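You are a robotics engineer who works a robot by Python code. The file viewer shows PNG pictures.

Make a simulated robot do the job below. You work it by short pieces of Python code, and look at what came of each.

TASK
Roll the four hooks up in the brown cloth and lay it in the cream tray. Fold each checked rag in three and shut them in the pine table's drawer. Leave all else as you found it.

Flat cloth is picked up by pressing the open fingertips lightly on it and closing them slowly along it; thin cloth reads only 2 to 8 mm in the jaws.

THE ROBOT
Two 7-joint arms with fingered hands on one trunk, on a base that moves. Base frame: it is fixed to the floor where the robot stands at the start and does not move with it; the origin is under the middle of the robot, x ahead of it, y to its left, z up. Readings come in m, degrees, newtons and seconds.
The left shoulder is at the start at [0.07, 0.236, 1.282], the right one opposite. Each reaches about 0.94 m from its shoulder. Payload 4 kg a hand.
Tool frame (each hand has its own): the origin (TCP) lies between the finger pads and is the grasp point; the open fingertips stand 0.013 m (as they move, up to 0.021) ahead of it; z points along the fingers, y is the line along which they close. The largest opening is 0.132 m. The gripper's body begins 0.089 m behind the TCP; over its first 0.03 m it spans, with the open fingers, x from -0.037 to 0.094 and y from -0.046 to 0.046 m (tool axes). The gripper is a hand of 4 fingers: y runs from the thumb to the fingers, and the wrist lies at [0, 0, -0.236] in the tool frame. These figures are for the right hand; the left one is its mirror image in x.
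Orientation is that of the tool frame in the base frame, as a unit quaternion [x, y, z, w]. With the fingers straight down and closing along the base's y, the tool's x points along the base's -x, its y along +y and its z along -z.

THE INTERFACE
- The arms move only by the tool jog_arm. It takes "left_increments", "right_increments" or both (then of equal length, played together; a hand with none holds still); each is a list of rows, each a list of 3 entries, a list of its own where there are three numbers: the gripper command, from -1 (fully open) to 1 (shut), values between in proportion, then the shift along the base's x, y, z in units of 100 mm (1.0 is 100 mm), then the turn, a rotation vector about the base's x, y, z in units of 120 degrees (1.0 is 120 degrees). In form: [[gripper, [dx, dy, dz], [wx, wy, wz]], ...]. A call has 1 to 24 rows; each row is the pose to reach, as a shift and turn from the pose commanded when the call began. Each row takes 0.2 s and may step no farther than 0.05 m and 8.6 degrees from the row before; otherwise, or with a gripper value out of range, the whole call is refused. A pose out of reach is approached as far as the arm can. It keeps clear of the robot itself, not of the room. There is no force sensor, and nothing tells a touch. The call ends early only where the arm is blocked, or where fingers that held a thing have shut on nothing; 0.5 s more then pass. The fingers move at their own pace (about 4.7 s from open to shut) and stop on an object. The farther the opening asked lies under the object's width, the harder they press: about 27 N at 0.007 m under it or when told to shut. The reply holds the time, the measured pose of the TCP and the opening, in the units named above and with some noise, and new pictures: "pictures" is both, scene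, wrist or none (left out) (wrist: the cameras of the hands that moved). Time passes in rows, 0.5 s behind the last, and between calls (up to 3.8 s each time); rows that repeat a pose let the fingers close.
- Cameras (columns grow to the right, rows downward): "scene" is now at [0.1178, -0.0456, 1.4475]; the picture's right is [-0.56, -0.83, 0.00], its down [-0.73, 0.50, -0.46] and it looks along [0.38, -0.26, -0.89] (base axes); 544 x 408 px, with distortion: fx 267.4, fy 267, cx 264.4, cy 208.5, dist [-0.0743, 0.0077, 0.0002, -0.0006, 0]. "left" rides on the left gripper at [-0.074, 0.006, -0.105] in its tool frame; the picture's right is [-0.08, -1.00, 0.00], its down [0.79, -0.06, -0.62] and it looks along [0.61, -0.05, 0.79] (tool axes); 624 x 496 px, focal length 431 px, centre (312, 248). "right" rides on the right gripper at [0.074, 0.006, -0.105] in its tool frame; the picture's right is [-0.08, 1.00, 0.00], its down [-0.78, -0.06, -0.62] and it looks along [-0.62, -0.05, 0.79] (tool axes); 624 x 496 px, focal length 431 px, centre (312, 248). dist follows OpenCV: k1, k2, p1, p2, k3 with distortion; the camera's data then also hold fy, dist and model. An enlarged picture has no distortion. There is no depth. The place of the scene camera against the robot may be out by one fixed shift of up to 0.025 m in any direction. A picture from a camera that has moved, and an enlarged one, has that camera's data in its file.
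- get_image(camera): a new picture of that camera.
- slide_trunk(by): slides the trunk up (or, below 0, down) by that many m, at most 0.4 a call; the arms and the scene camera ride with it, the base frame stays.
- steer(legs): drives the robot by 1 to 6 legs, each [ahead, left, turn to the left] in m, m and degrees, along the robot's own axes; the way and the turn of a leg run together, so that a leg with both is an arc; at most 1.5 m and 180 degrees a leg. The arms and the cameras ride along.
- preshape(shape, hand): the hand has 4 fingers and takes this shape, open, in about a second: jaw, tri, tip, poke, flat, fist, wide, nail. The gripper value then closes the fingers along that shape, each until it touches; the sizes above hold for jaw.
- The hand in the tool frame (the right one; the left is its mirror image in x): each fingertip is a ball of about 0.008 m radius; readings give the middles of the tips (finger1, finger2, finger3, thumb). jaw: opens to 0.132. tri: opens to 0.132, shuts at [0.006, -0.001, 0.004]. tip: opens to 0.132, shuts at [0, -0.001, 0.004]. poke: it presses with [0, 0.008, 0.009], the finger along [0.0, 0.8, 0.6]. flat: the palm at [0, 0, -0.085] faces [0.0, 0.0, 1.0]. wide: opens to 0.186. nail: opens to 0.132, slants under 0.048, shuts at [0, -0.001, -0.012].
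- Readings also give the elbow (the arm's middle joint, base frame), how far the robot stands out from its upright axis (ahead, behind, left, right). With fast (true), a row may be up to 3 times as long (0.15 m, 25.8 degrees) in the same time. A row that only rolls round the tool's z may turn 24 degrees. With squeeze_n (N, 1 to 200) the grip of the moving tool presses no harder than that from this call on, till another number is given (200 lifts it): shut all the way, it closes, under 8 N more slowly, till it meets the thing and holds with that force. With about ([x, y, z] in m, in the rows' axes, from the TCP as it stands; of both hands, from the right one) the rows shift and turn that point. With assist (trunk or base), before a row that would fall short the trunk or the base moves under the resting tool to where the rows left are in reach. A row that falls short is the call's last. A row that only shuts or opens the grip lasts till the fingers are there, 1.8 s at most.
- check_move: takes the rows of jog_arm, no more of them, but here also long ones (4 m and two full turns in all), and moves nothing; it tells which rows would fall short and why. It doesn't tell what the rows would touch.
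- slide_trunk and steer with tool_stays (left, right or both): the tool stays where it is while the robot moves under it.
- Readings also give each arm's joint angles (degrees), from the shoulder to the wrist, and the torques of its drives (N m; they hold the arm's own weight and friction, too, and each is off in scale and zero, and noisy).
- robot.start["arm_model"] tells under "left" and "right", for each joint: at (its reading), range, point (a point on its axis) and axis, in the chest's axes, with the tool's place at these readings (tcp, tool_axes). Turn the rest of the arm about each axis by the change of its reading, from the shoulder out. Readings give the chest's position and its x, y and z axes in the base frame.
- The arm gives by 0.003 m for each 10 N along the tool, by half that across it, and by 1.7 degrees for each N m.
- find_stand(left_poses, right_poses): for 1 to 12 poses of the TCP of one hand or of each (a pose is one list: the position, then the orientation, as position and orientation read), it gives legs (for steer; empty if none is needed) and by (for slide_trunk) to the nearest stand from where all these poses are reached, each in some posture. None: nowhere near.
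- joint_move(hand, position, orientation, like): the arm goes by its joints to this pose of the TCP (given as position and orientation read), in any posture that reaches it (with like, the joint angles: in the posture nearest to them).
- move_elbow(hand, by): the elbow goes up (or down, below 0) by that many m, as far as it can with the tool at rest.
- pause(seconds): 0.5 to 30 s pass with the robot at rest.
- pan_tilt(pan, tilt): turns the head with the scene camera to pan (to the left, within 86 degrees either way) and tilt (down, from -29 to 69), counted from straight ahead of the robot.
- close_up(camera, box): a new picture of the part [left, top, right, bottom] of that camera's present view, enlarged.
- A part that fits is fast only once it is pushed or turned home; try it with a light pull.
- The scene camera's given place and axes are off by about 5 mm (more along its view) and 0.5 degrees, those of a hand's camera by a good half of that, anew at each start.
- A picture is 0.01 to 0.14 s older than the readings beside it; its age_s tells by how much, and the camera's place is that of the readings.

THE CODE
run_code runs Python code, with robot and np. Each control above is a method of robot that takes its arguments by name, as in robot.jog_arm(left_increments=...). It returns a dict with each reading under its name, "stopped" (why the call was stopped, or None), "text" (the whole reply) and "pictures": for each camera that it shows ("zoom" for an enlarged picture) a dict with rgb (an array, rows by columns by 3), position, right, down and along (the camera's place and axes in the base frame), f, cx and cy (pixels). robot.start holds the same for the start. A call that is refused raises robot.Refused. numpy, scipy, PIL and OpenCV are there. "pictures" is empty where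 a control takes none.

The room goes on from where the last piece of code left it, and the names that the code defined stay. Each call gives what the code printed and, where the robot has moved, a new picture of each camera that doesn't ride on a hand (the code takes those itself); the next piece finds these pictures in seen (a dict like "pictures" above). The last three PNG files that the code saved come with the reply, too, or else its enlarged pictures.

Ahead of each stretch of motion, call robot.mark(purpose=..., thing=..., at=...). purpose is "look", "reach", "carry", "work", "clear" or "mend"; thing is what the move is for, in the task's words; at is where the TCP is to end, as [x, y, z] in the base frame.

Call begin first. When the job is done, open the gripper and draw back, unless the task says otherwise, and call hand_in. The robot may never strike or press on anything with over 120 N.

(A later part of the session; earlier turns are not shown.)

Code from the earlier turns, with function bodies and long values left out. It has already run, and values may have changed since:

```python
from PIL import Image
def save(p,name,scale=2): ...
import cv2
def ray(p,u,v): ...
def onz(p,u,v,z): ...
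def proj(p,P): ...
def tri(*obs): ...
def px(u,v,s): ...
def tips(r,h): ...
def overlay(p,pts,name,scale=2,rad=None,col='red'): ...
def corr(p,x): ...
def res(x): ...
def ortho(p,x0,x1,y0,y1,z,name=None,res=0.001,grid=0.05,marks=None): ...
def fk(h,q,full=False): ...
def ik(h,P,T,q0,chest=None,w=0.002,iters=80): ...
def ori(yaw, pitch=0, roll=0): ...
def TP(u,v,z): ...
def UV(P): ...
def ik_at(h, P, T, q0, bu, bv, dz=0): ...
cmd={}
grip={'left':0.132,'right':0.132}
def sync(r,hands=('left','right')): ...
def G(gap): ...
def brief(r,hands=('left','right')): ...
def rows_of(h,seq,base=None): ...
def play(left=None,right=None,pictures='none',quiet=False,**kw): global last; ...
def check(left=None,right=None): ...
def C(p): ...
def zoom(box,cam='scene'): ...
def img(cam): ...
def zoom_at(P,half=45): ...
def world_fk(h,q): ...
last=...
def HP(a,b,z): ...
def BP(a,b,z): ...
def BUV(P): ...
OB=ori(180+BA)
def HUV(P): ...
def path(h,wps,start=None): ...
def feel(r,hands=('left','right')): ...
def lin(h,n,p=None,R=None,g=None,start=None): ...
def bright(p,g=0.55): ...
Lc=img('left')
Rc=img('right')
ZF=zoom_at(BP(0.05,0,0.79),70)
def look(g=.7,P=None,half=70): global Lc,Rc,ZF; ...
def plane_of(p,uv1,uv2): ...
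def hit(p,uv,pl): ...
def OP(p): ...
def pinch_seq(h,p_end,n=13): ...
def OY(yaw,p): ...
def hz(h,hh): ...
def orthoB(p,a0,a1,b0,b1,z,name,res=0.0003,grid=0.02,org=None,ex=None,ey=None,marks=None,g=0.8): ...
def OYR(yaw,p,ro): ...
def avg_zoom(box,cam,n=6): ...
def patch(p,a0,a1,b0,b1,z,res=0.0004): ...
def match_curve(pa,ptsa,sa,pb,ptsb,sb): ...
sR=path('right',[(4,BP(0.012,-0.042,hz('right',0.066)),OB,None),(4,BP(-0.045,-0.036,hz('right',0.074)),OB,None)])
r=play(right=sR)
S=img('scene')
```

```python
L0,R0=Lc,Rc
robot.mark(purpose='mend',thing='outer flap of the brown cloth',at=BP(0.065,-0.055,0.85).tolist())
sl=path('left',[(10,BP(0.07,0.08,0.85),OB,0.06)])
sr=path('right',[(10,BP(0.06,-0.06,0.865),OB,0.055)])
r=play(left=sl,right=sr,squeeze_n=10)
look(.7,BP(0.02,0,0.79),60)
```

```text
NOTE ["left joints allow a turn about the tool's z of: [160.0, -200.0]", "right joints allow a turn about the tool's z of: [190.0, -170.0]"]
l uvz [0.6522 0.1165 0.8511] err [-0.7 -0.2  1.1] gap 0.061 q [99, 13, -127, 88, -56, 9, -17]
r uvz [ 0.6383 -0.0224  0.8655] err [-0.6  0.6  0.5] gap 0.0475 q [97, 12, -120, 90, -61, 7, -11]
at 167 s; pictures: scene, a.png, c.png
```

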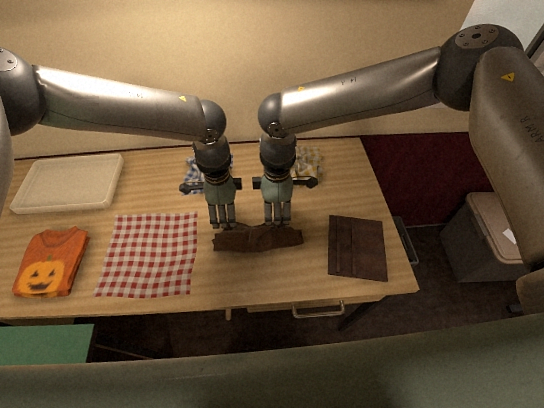

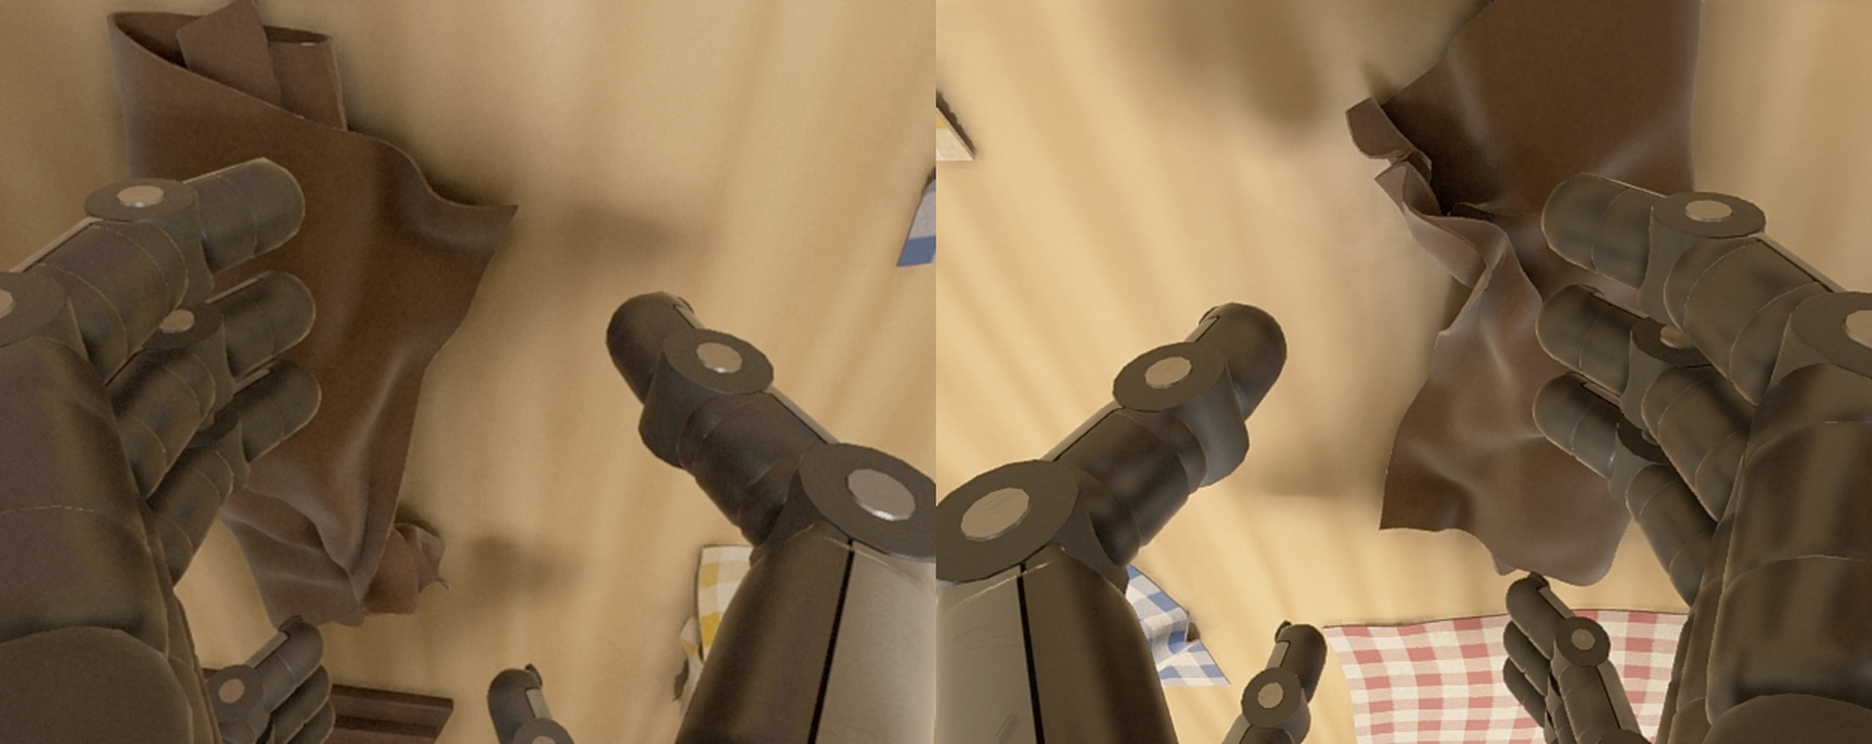

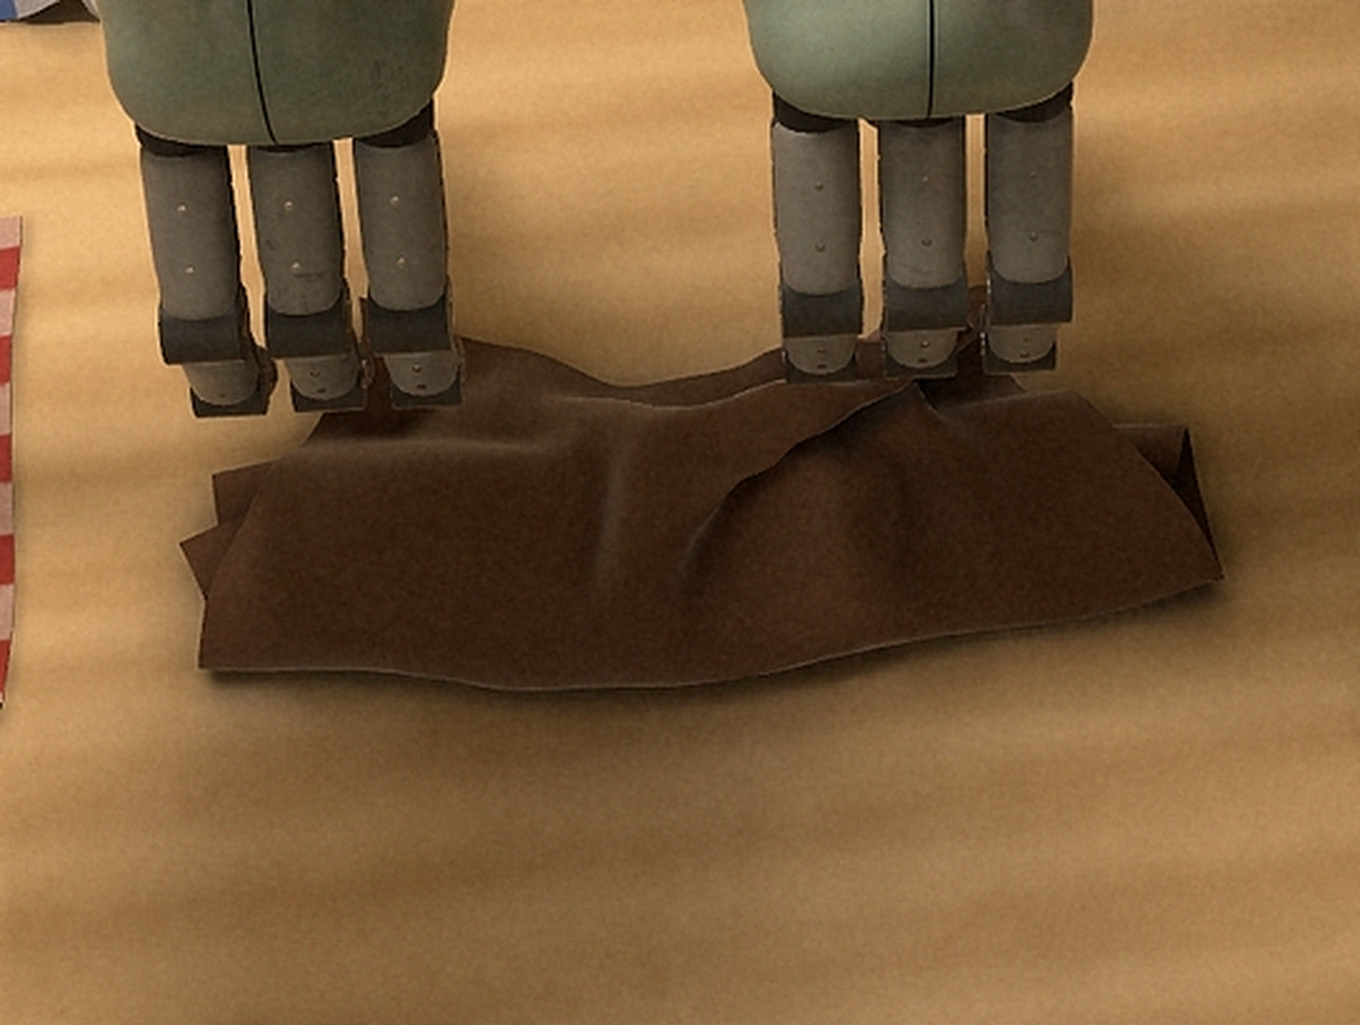

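```python
im=np.concatenate([cv2.resize(bright(Lc,.55)['rgb'][250:470,130:350],None,fx=4,fy=4,interpolation=cv2.INTER_CUBIC),cv2.resize(bright(Rc,.55)['rgb'][30:250,230:450],None,fx=4,fy=4,interpolation=cv2.INTER_CUBIC)],1)
Image.fromarray(im).save('b.png')
```

```text
at 167 s; pictures: b.png
```

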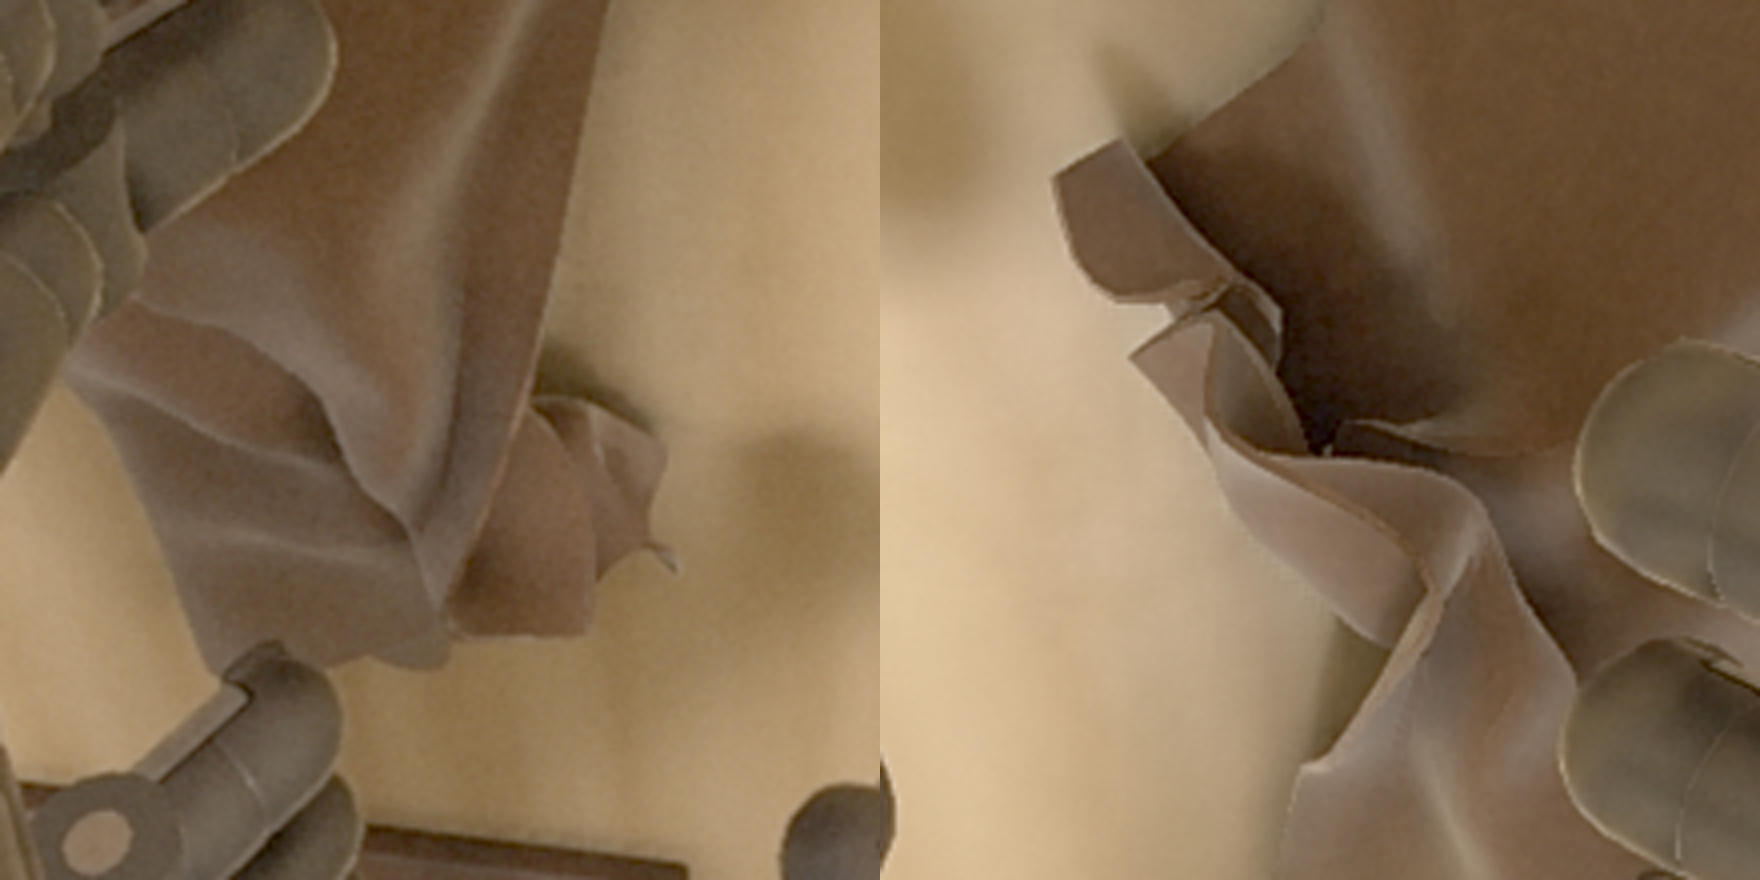

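```python
def Lp(u,v): a,b=px(u,v,4);return (Lc,a+130,b+250)
def Rp(u,v): a,b=px(u-880,v,4);return (Rc,a+230,b+30)
def show(n,*o):
    X,e=tri(*o);print(n,np.round(BUV(X)*1000-[0,0,783],0),e)
show('left corner',(Lc,*px(517,206,1.5)),(Rc,*px(1381-936,529,1.5)),(L0,*px(612,317,1.5)))
show('wad tip',Lp(678,572),Rp(1053,178))
show('wad tip2',Lp(665,445),Rp(1130,357))
show('wad tip3',Lp(592,630),Rp(1122,139))
show('wad tip4',Lp(592,630),Rp(1280,320))
show('wad peak',Lp(440,600),Rp(1215,415))
show('wad peak2',Lp(440,600),Rp(1255,452))
eL=[(517,206),(490,260),(460,310),(432,362),(420,400),(412,440),(400,500),(388,545),(372,590)]
eR=[(1381-936,529),(1385-936,470),(1398-936,420),(1420-936,385),(1436-936,338),(1455-936,320),(1475-936,285),(1462-936,245),(1410-936,212),(1404-936,165)]
for o in match_curve(Lc,eL,1.5,Rc,eR,1.5):
    if o: print(np.round(BUV(o[0])*1000-[0,0,783],0),o[1])
for h in('left','right'): print([np.round(BUV(t)*1000-[0,0,783],0) for t in tips(last,h)])
orthoB(Rc,-0.06,0.12,-0.14,0.14,0.797,'a.png')
orthoB(Lc,-0.06,0.12,-0.14,0.14,0.797,'b.png')
```

```text
left corner [81. 86. 14.] [0.0012, 0.0007, 0.0005]
wad tip [ 73. -85.  16.] [0.0011, 0.0011]
wad tip2 [ 69. -64.   8.] [0.0018, 0.0018]
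wad tip3 [ 63. -90.  24.] [0.0016, 0.0016]
wad tip4 [ 56. -76.  32.] [0.0051, 0.0051]
wad peak [ 49. -67.  35.] [0.009, 0.009]
wad peak2 [ 47. -64.  36.] [0.0071, 0.0071]
[81. 86. 14.] 0.0009
[77. 66.  7.] 0.0
[70. 43. -2.] 0.0001
[62. 24.  2.] 0.0
[59. 12.  8.] 0.0
[57.  1. 16.] 0.0
[ 54. -16.  28.] 0.0001
[ 51. -29.  37.] 0.0
[ 46. -41.  47.] 0.0
[array([ 31., 103.,  63.]), array([31., 81., 64.]), array([31., 57., 64.]), array([109.,  80.,  64.])]
[array([ 27., -83.,  77.]), array([ 27., -59.,  78.]), array([ 28., -36.,  78.]), array([ 92., -60.,  78.])]
at 167 s; pictures: a.png, b.png
```

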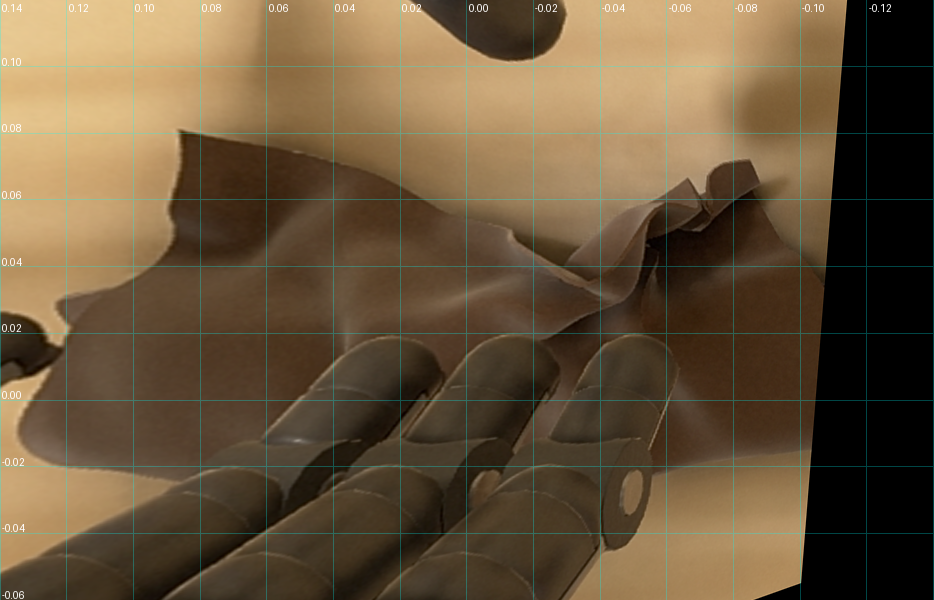

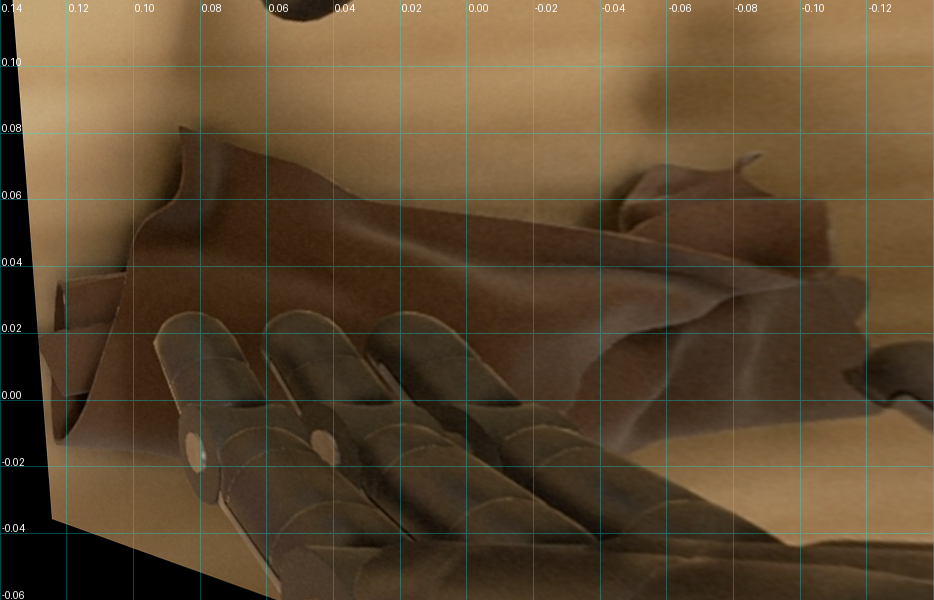

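```python
robot.mark(purpose='mend',thing='outer flap of the brown cloth',at=BP(0.055,-0.075,0.80).tolist())
zl=hz('left',0.0105);zr=hz('right',0.0095)
sl=path('left',[(4,BP(0.078,0.078,0.825),OP(-4),0.05),(4,BP(0.077,0.078,zl),OP(-4),0.05)])
sr=path('right',[(4,BP(0.076,-0.075,0.835),OP(-2),0.05),(4,BP(0.076,-0.075,zr),OP(-2),0.05)])
r=play(left=sl+[sl[-1]],right=sr+[sr[-1]],squeeze_n=10)
look(.6)
```

```text
NOTE ["left joints allow a turn about the tool's z of: [160.0, -210.0]", "right joints allow a turn about the tool's z of: [200.0, -170.0]"]
l uvz [0.659  0.1149 0.7967] err [-0.8  0.4  1.2] gap 0.0505 q [90, 10, -125, 76, -57, 12, -24]
r uvz [ 0.6542 -0.0378  0.8   ] err [-0.3  0.6  1. ] gap 0.05 q [90, 10, -124, 79, -57, 8, -18]
at 169 s; pictures: scene, a.png
```

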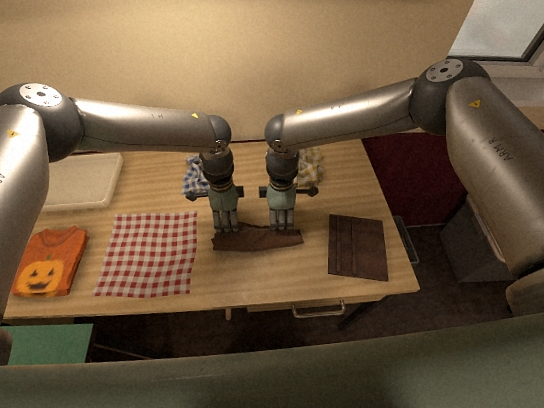

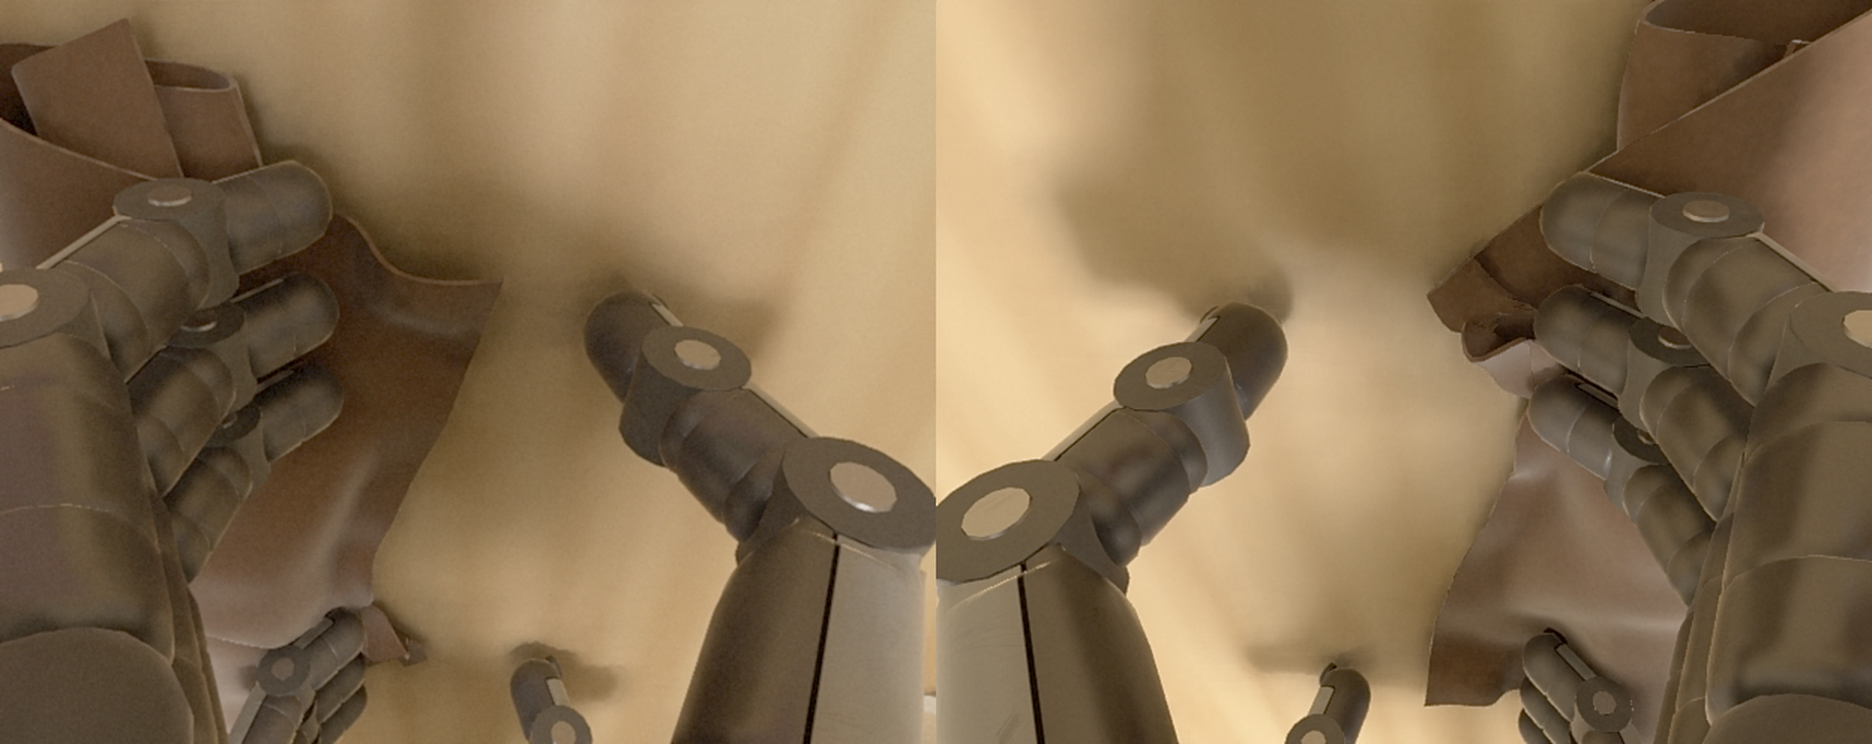

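```python
sl=pinch_seq('left',BP(0.053,0.078,hz('left',0.0080)))
sr=pinch_seq('right',BP(0.053,-0.075,hz('right',0.0080)))
r=play(left=sl,right=sr,squeeze_n=10)
feel(r)
look(.6)
```

```text
NOTE ["left joints allow a turn about the tool's z of: [160.0, -210.0]", "right joints allow a turn about the tool's z of: [200.0, -170.0]"]
l uvz [0.6355 0.115  0.7938] err [-0.4 -0.2  0.8] gap 0.008 q [90, 12, -124, 82, -57, 8, -22]
r uvz [ 0.6308 -0.0376  0.7989] err [-0.8  0.2  1.4] gap 0.005 q [90, 12, -123, 84, -58, 5, -15]
l tq [20.48, 0.53, 7.09, -0.34, -0.45, -0.05, -0.11] tips [[6.3, 3.6], [9.7, 4.2], [7.0, 3.6], [-7.7, 0.5]]
r tq [22.82, 0.4, 6.86, -0.9, -0.08, 0.03, -0.01] tips [[4.9, 3.3], [10.1, 3.6], [6.6, 2.8], [-5.9, 1.3]]
at 173 s; pictures: scene, a.png
```

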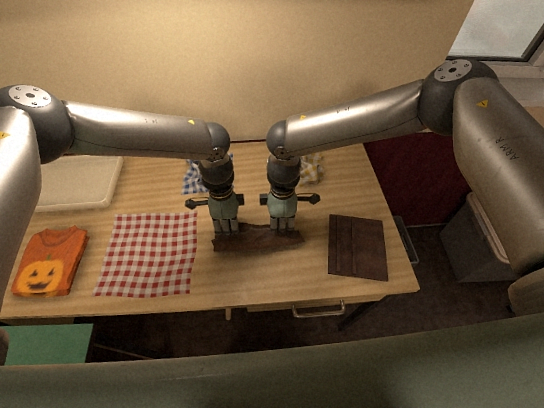

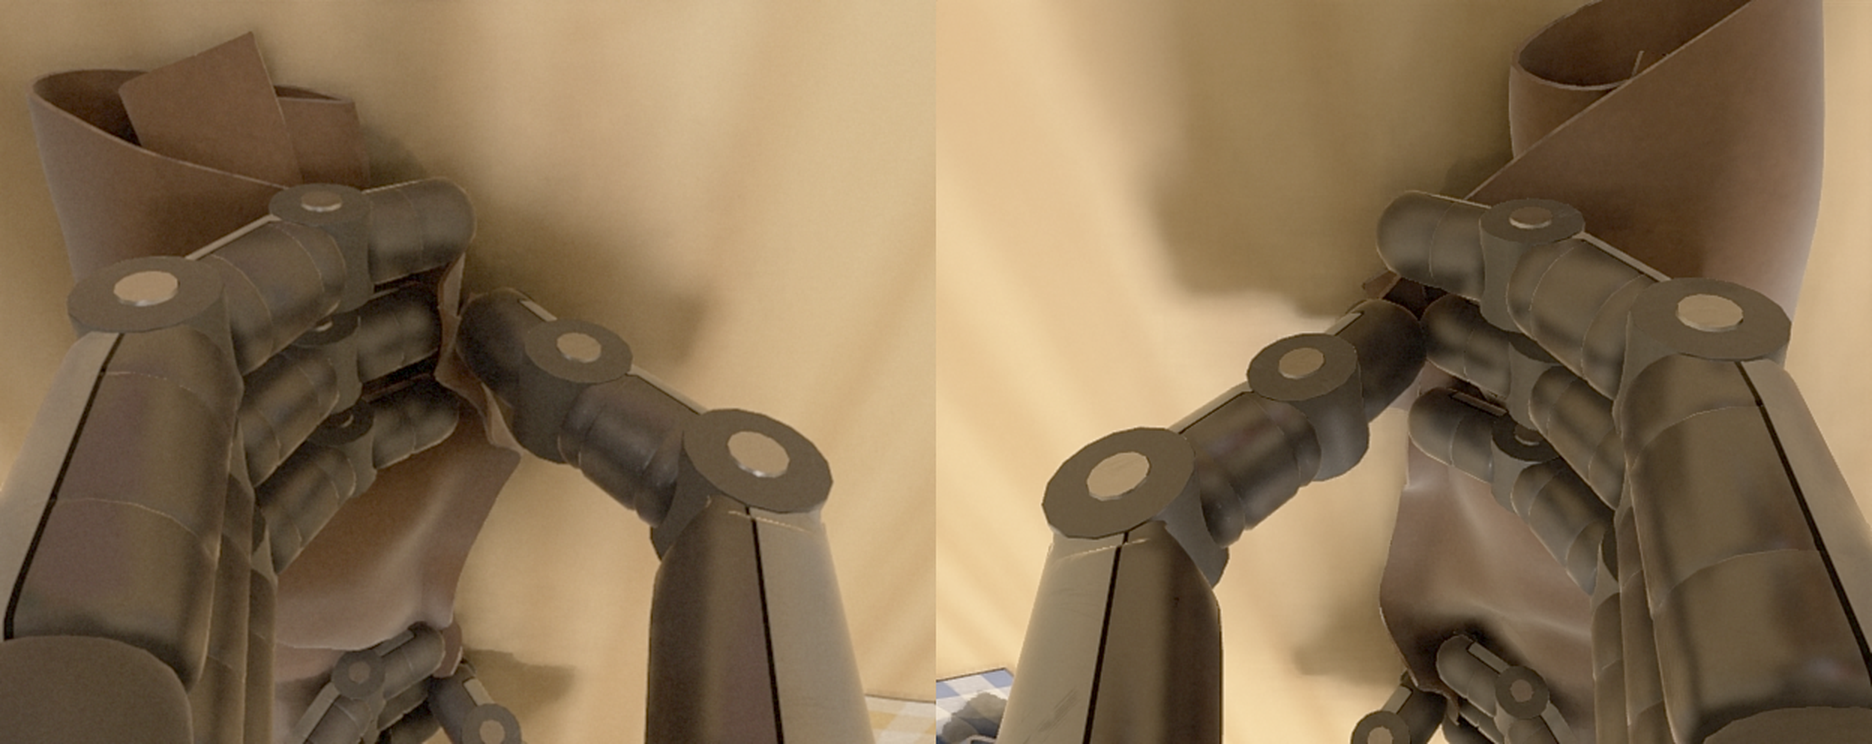

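```python
robot.mark(purpose='mend',thing='outer flap of the brown cloth',at=BP(-0.115,0.095,0.80).tolist())
sl=path('left',[(3,BP(0.047,0.079,hz('left',0.03)),OP(-3),0),(4,BP(0.022,0.083,hz('left',0.065)),OP(0),0)])
sr=path('right',[(3,BP(0.047,-0.076,hz('right',0.03)),OP(-2),0),(4,BP(0.022,-0.079,hz('right',0.065)),OP(0),0)])
r=play(left=sl,right=sr,squeeze_n=10)
look(.6,BP(0.0,0,0.80),60)
```

```text
NOTE ["left joints allow a turn about the tool's z of: [170.0, -200.0]", "right joints allow a turn about the tool's z of: [190.0, -170.0]", 'stopped in row 5 (right hand): the held thing left the tool; the commanded pose is now the measured one']
l uvz [0.6192 0.1183 0.8322] err [ 13.9  -4.2 -17.8] gap 0.0067 q [94, 16, -122, 92, -59, 5, -17]
r uvz [ 0.6144 -0.0396  0.8359] err [ 14.   -0.1 -18.6] gap 0.0 q [95, 15, -122, 93, -60, 4, -10]
STOPPED stopped in row 5 (right hand): the held thing left the tool; the commanded pose is now the measured one
at 175 s; pictures: scene, a.png, c.png
```

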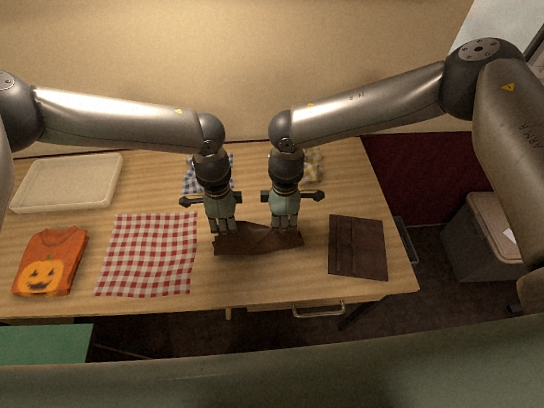

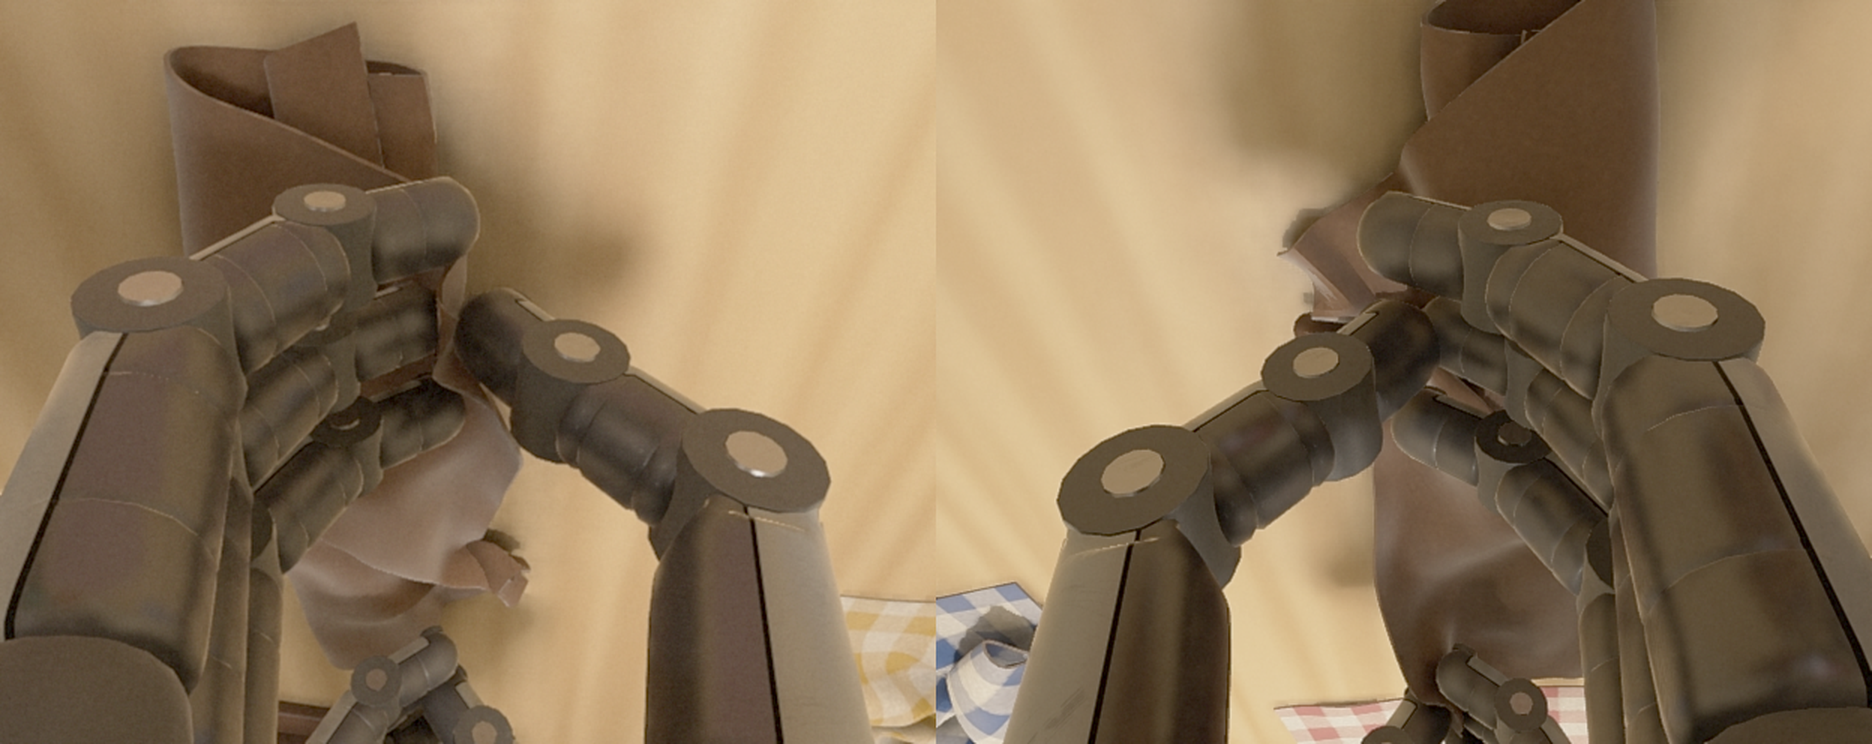

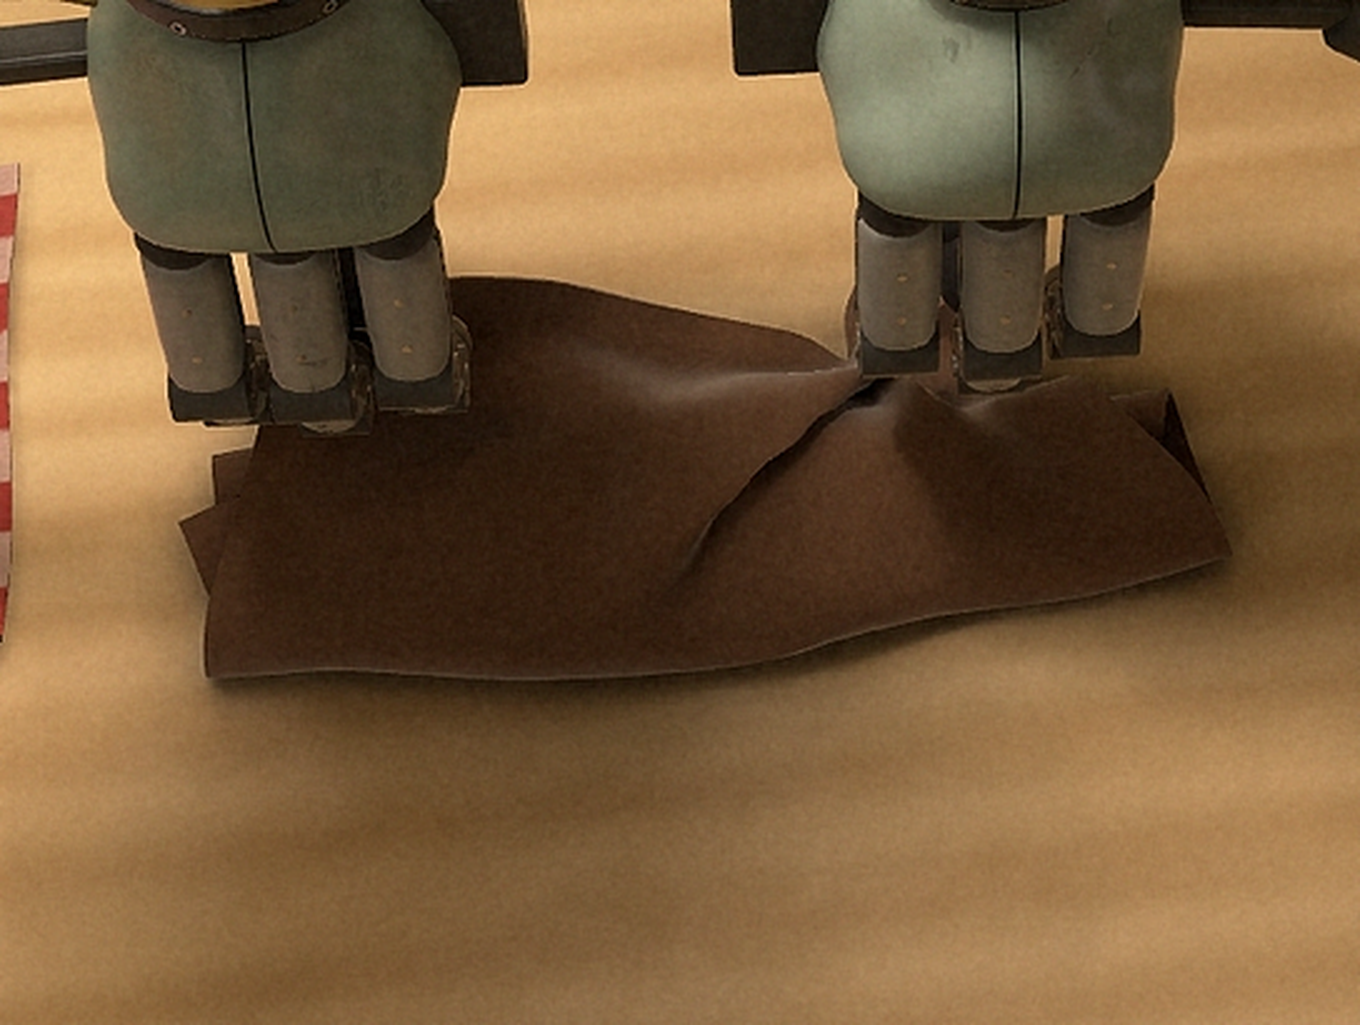

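```python
sl=path('left',[(4,BP(0.012,0.086,hz('left',0.075)),OP(0),0),(4,BP(-0.025,0.09,hz('left',0.088)),OP(0),0)])
sr=path('right',[(8,BP(0.045,-0.065,hz('right',0.07)),OP(0),0.045)])
r=play(left=sl,right=sr,squeeze_n=10)
look(.6,BP(0.0,0,0.80),60)
```

```text
NOTE ["left joints allow a turn about the tool's z of: [170.0, -180.0]", "right joints allow a turn about the tool's z of: [190.0, -170.0]"]
l uvz [0.5583 0.1294 0.8731] err [0.1 0.  0.1] gap 0.0067 q [99, 23, -119, 111, -63, -1, -6]
r uvz [ 0.6243 -0.0274  0.8588] err [ 0.4  0.1 -0.7] gap 0.043 q [97, 14, -120, 93, -61, 5, -9]
at 177 s; pictures: scene, a.png, c.png
```

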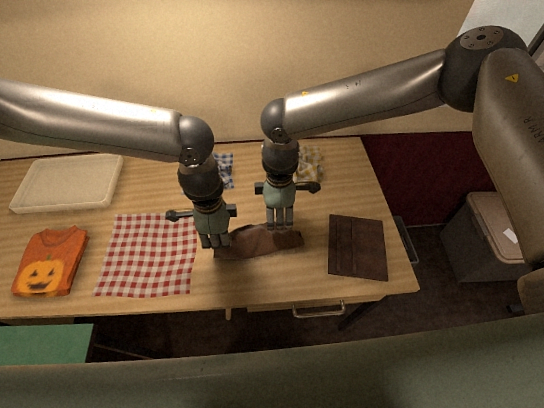

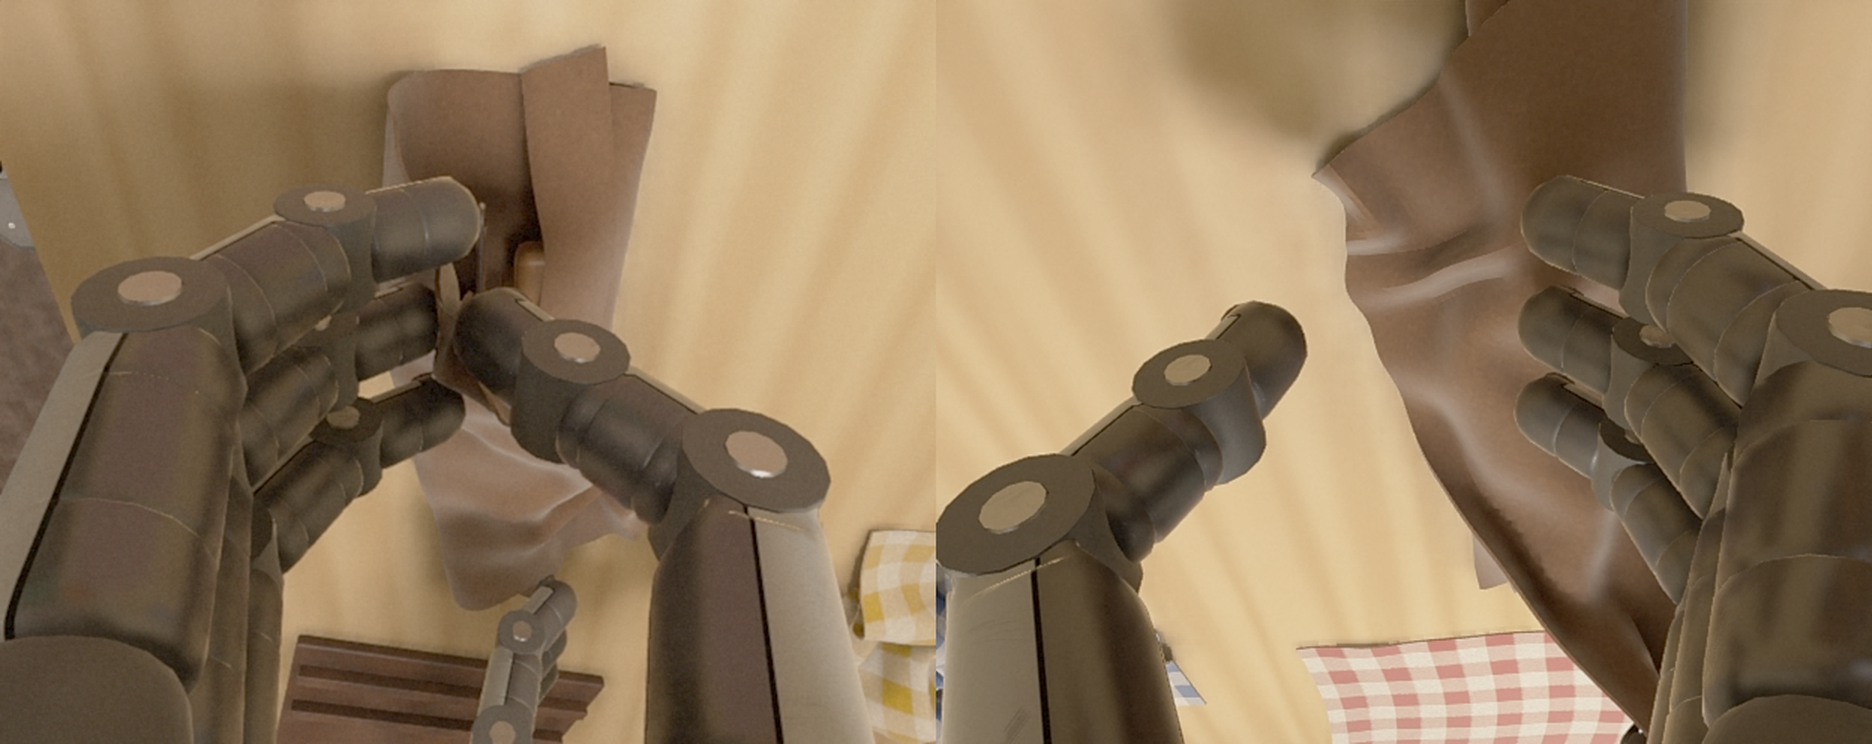

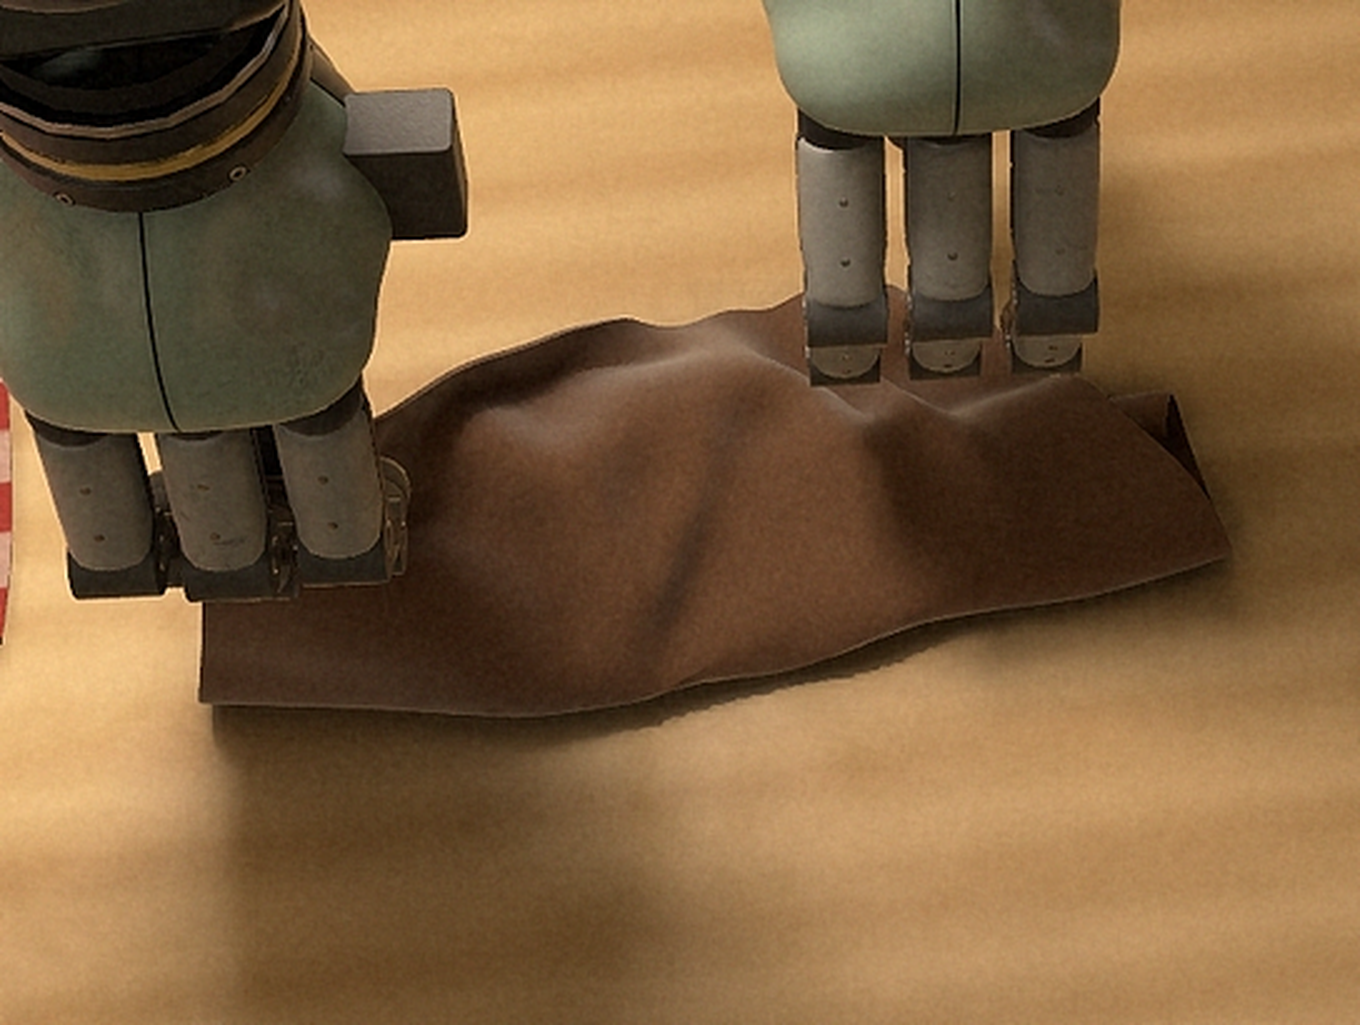

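```python
eR=[(1313,176),(1335,195),(1346,235),(1347,285),(1370,330),(1385,370),(1410,415),(1430,470),(1470,530),(1520,600),(1580,665),(1640,725)]
eR=[(u-936,v) for u,v in eR]
eS=[(375,418),(410,398),(450,370),(520,345),(580,326),(625,318),(660,324),(700,320),(730,310),(770,306),(803,291),(850,280),(895,288),(910,295)]
for o in match_curve(Rc,eR,1.5,ZF,eS,2.5):
    if o: print(np.round(BUV(o[0])*1000-[0,0,783],0),o[1])
show('corner',(Rc,*px(1313-936,176,1.5)),(Lc,*px(645,540,1.5)))
orthoB(Rc,-0.06,0.12,-0.14,0.14,0.79,'a.png')
im=np.concatenate([cv2.resize(bright(Lc,.55)['rgb'][250:470,250:470],None,fx=4,fy=4,interpolation=cv2.INTER_CUBIC),cv2.resize(bright(Rc,.55)['rgb'][30:250,200:420],None,fx=4,fy=4,interpolation=cv2.INTER_CUBIC)],1)
Image.fromarray(im).save('b.png')
```

```text
[ 66. -83.  37.] 0.0023
[ 60. -82.  47.] 0.0022
[ 56. -79.  57.] 0.0
[ 57. -70.  61.] 0.0
[ 52. -64.  71.] 0.0
[ 50. -52.  69.] 0.0
[ 45. -40.  71.] 0.0
[ 42. -23.  72.] 0.0
[ 33. -17.  86.] 0.0
[ 24. -14. 103.] 0.0
[ 15. -11. 117.] 0.001
[ -5.  41. 108.] 0.0039
corner [ 70. -74.   7.] [0.0001, 0.0001]
at 177 s; pictures: a.png, b.png
```

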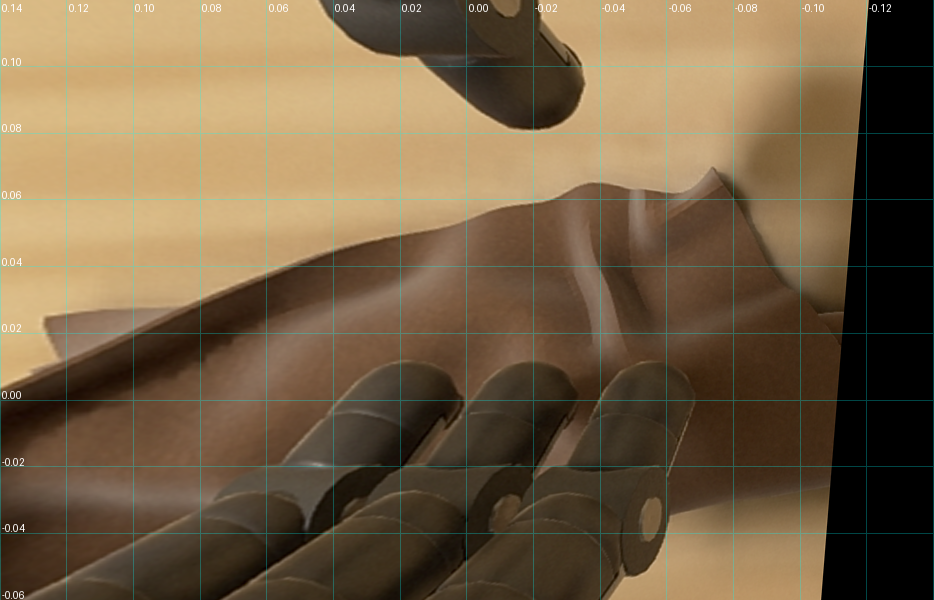

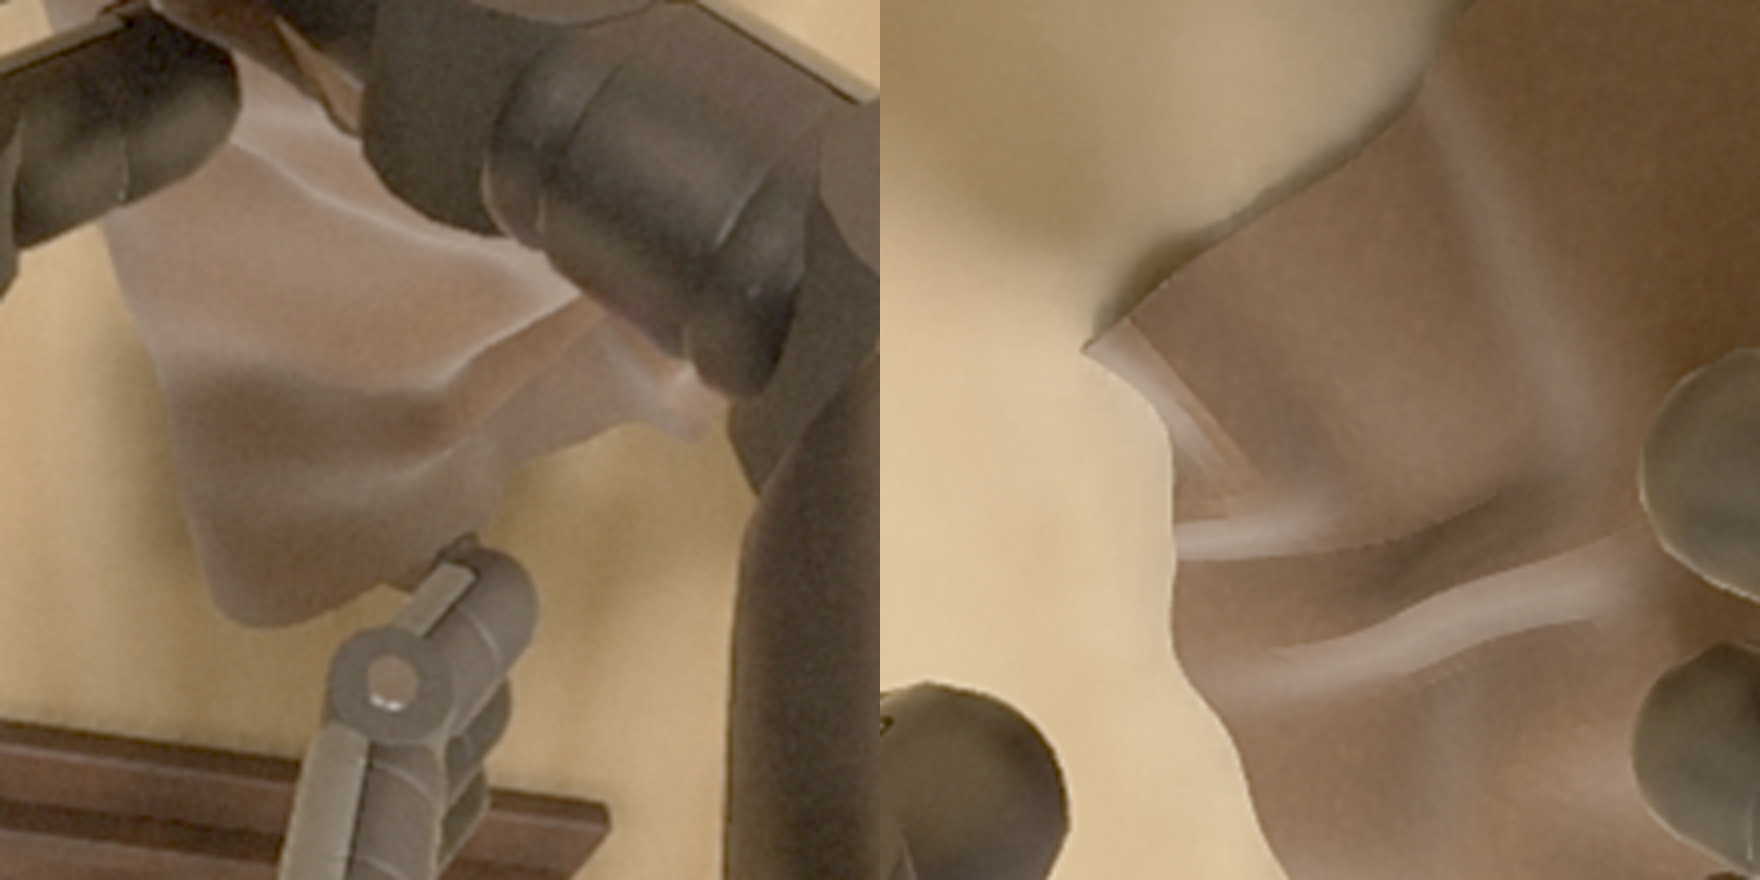

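```python
R1=Rc
robot.mark(purpose='mend',thing='right corner of the brown cloth',at=BP(0.045,-0.055,0.815).tolist())
sr=path('right',[(5,BP(0.066,-0.056,hz('right',0.04)),OP(-16),0.05)])
r=play(right=sr+[sr[-1]],squeeze_n=10)
look(.6)
for h in('right',): print([np.round(BUV(t)*1000-[0,0,783],0) for t in tips(last,h)])
```

```text
NOTE ["right joints allow a turn about the tool's z of: [210.0, -160.0]"]
r uvz [ 0.6455 -0.0189  0.8291] err [ 0.4  0.2 -0.4] gap 0.049 q [90, 2, -125, 62, -66, 30, -26]
[array([ 33., -79.,  51.]), array([ 33., -56.,  50.]), array([ 35., -33.,  50.]), array([ 98., -56.,  34.])]
at 179 s; pictures: scene, a.png
```

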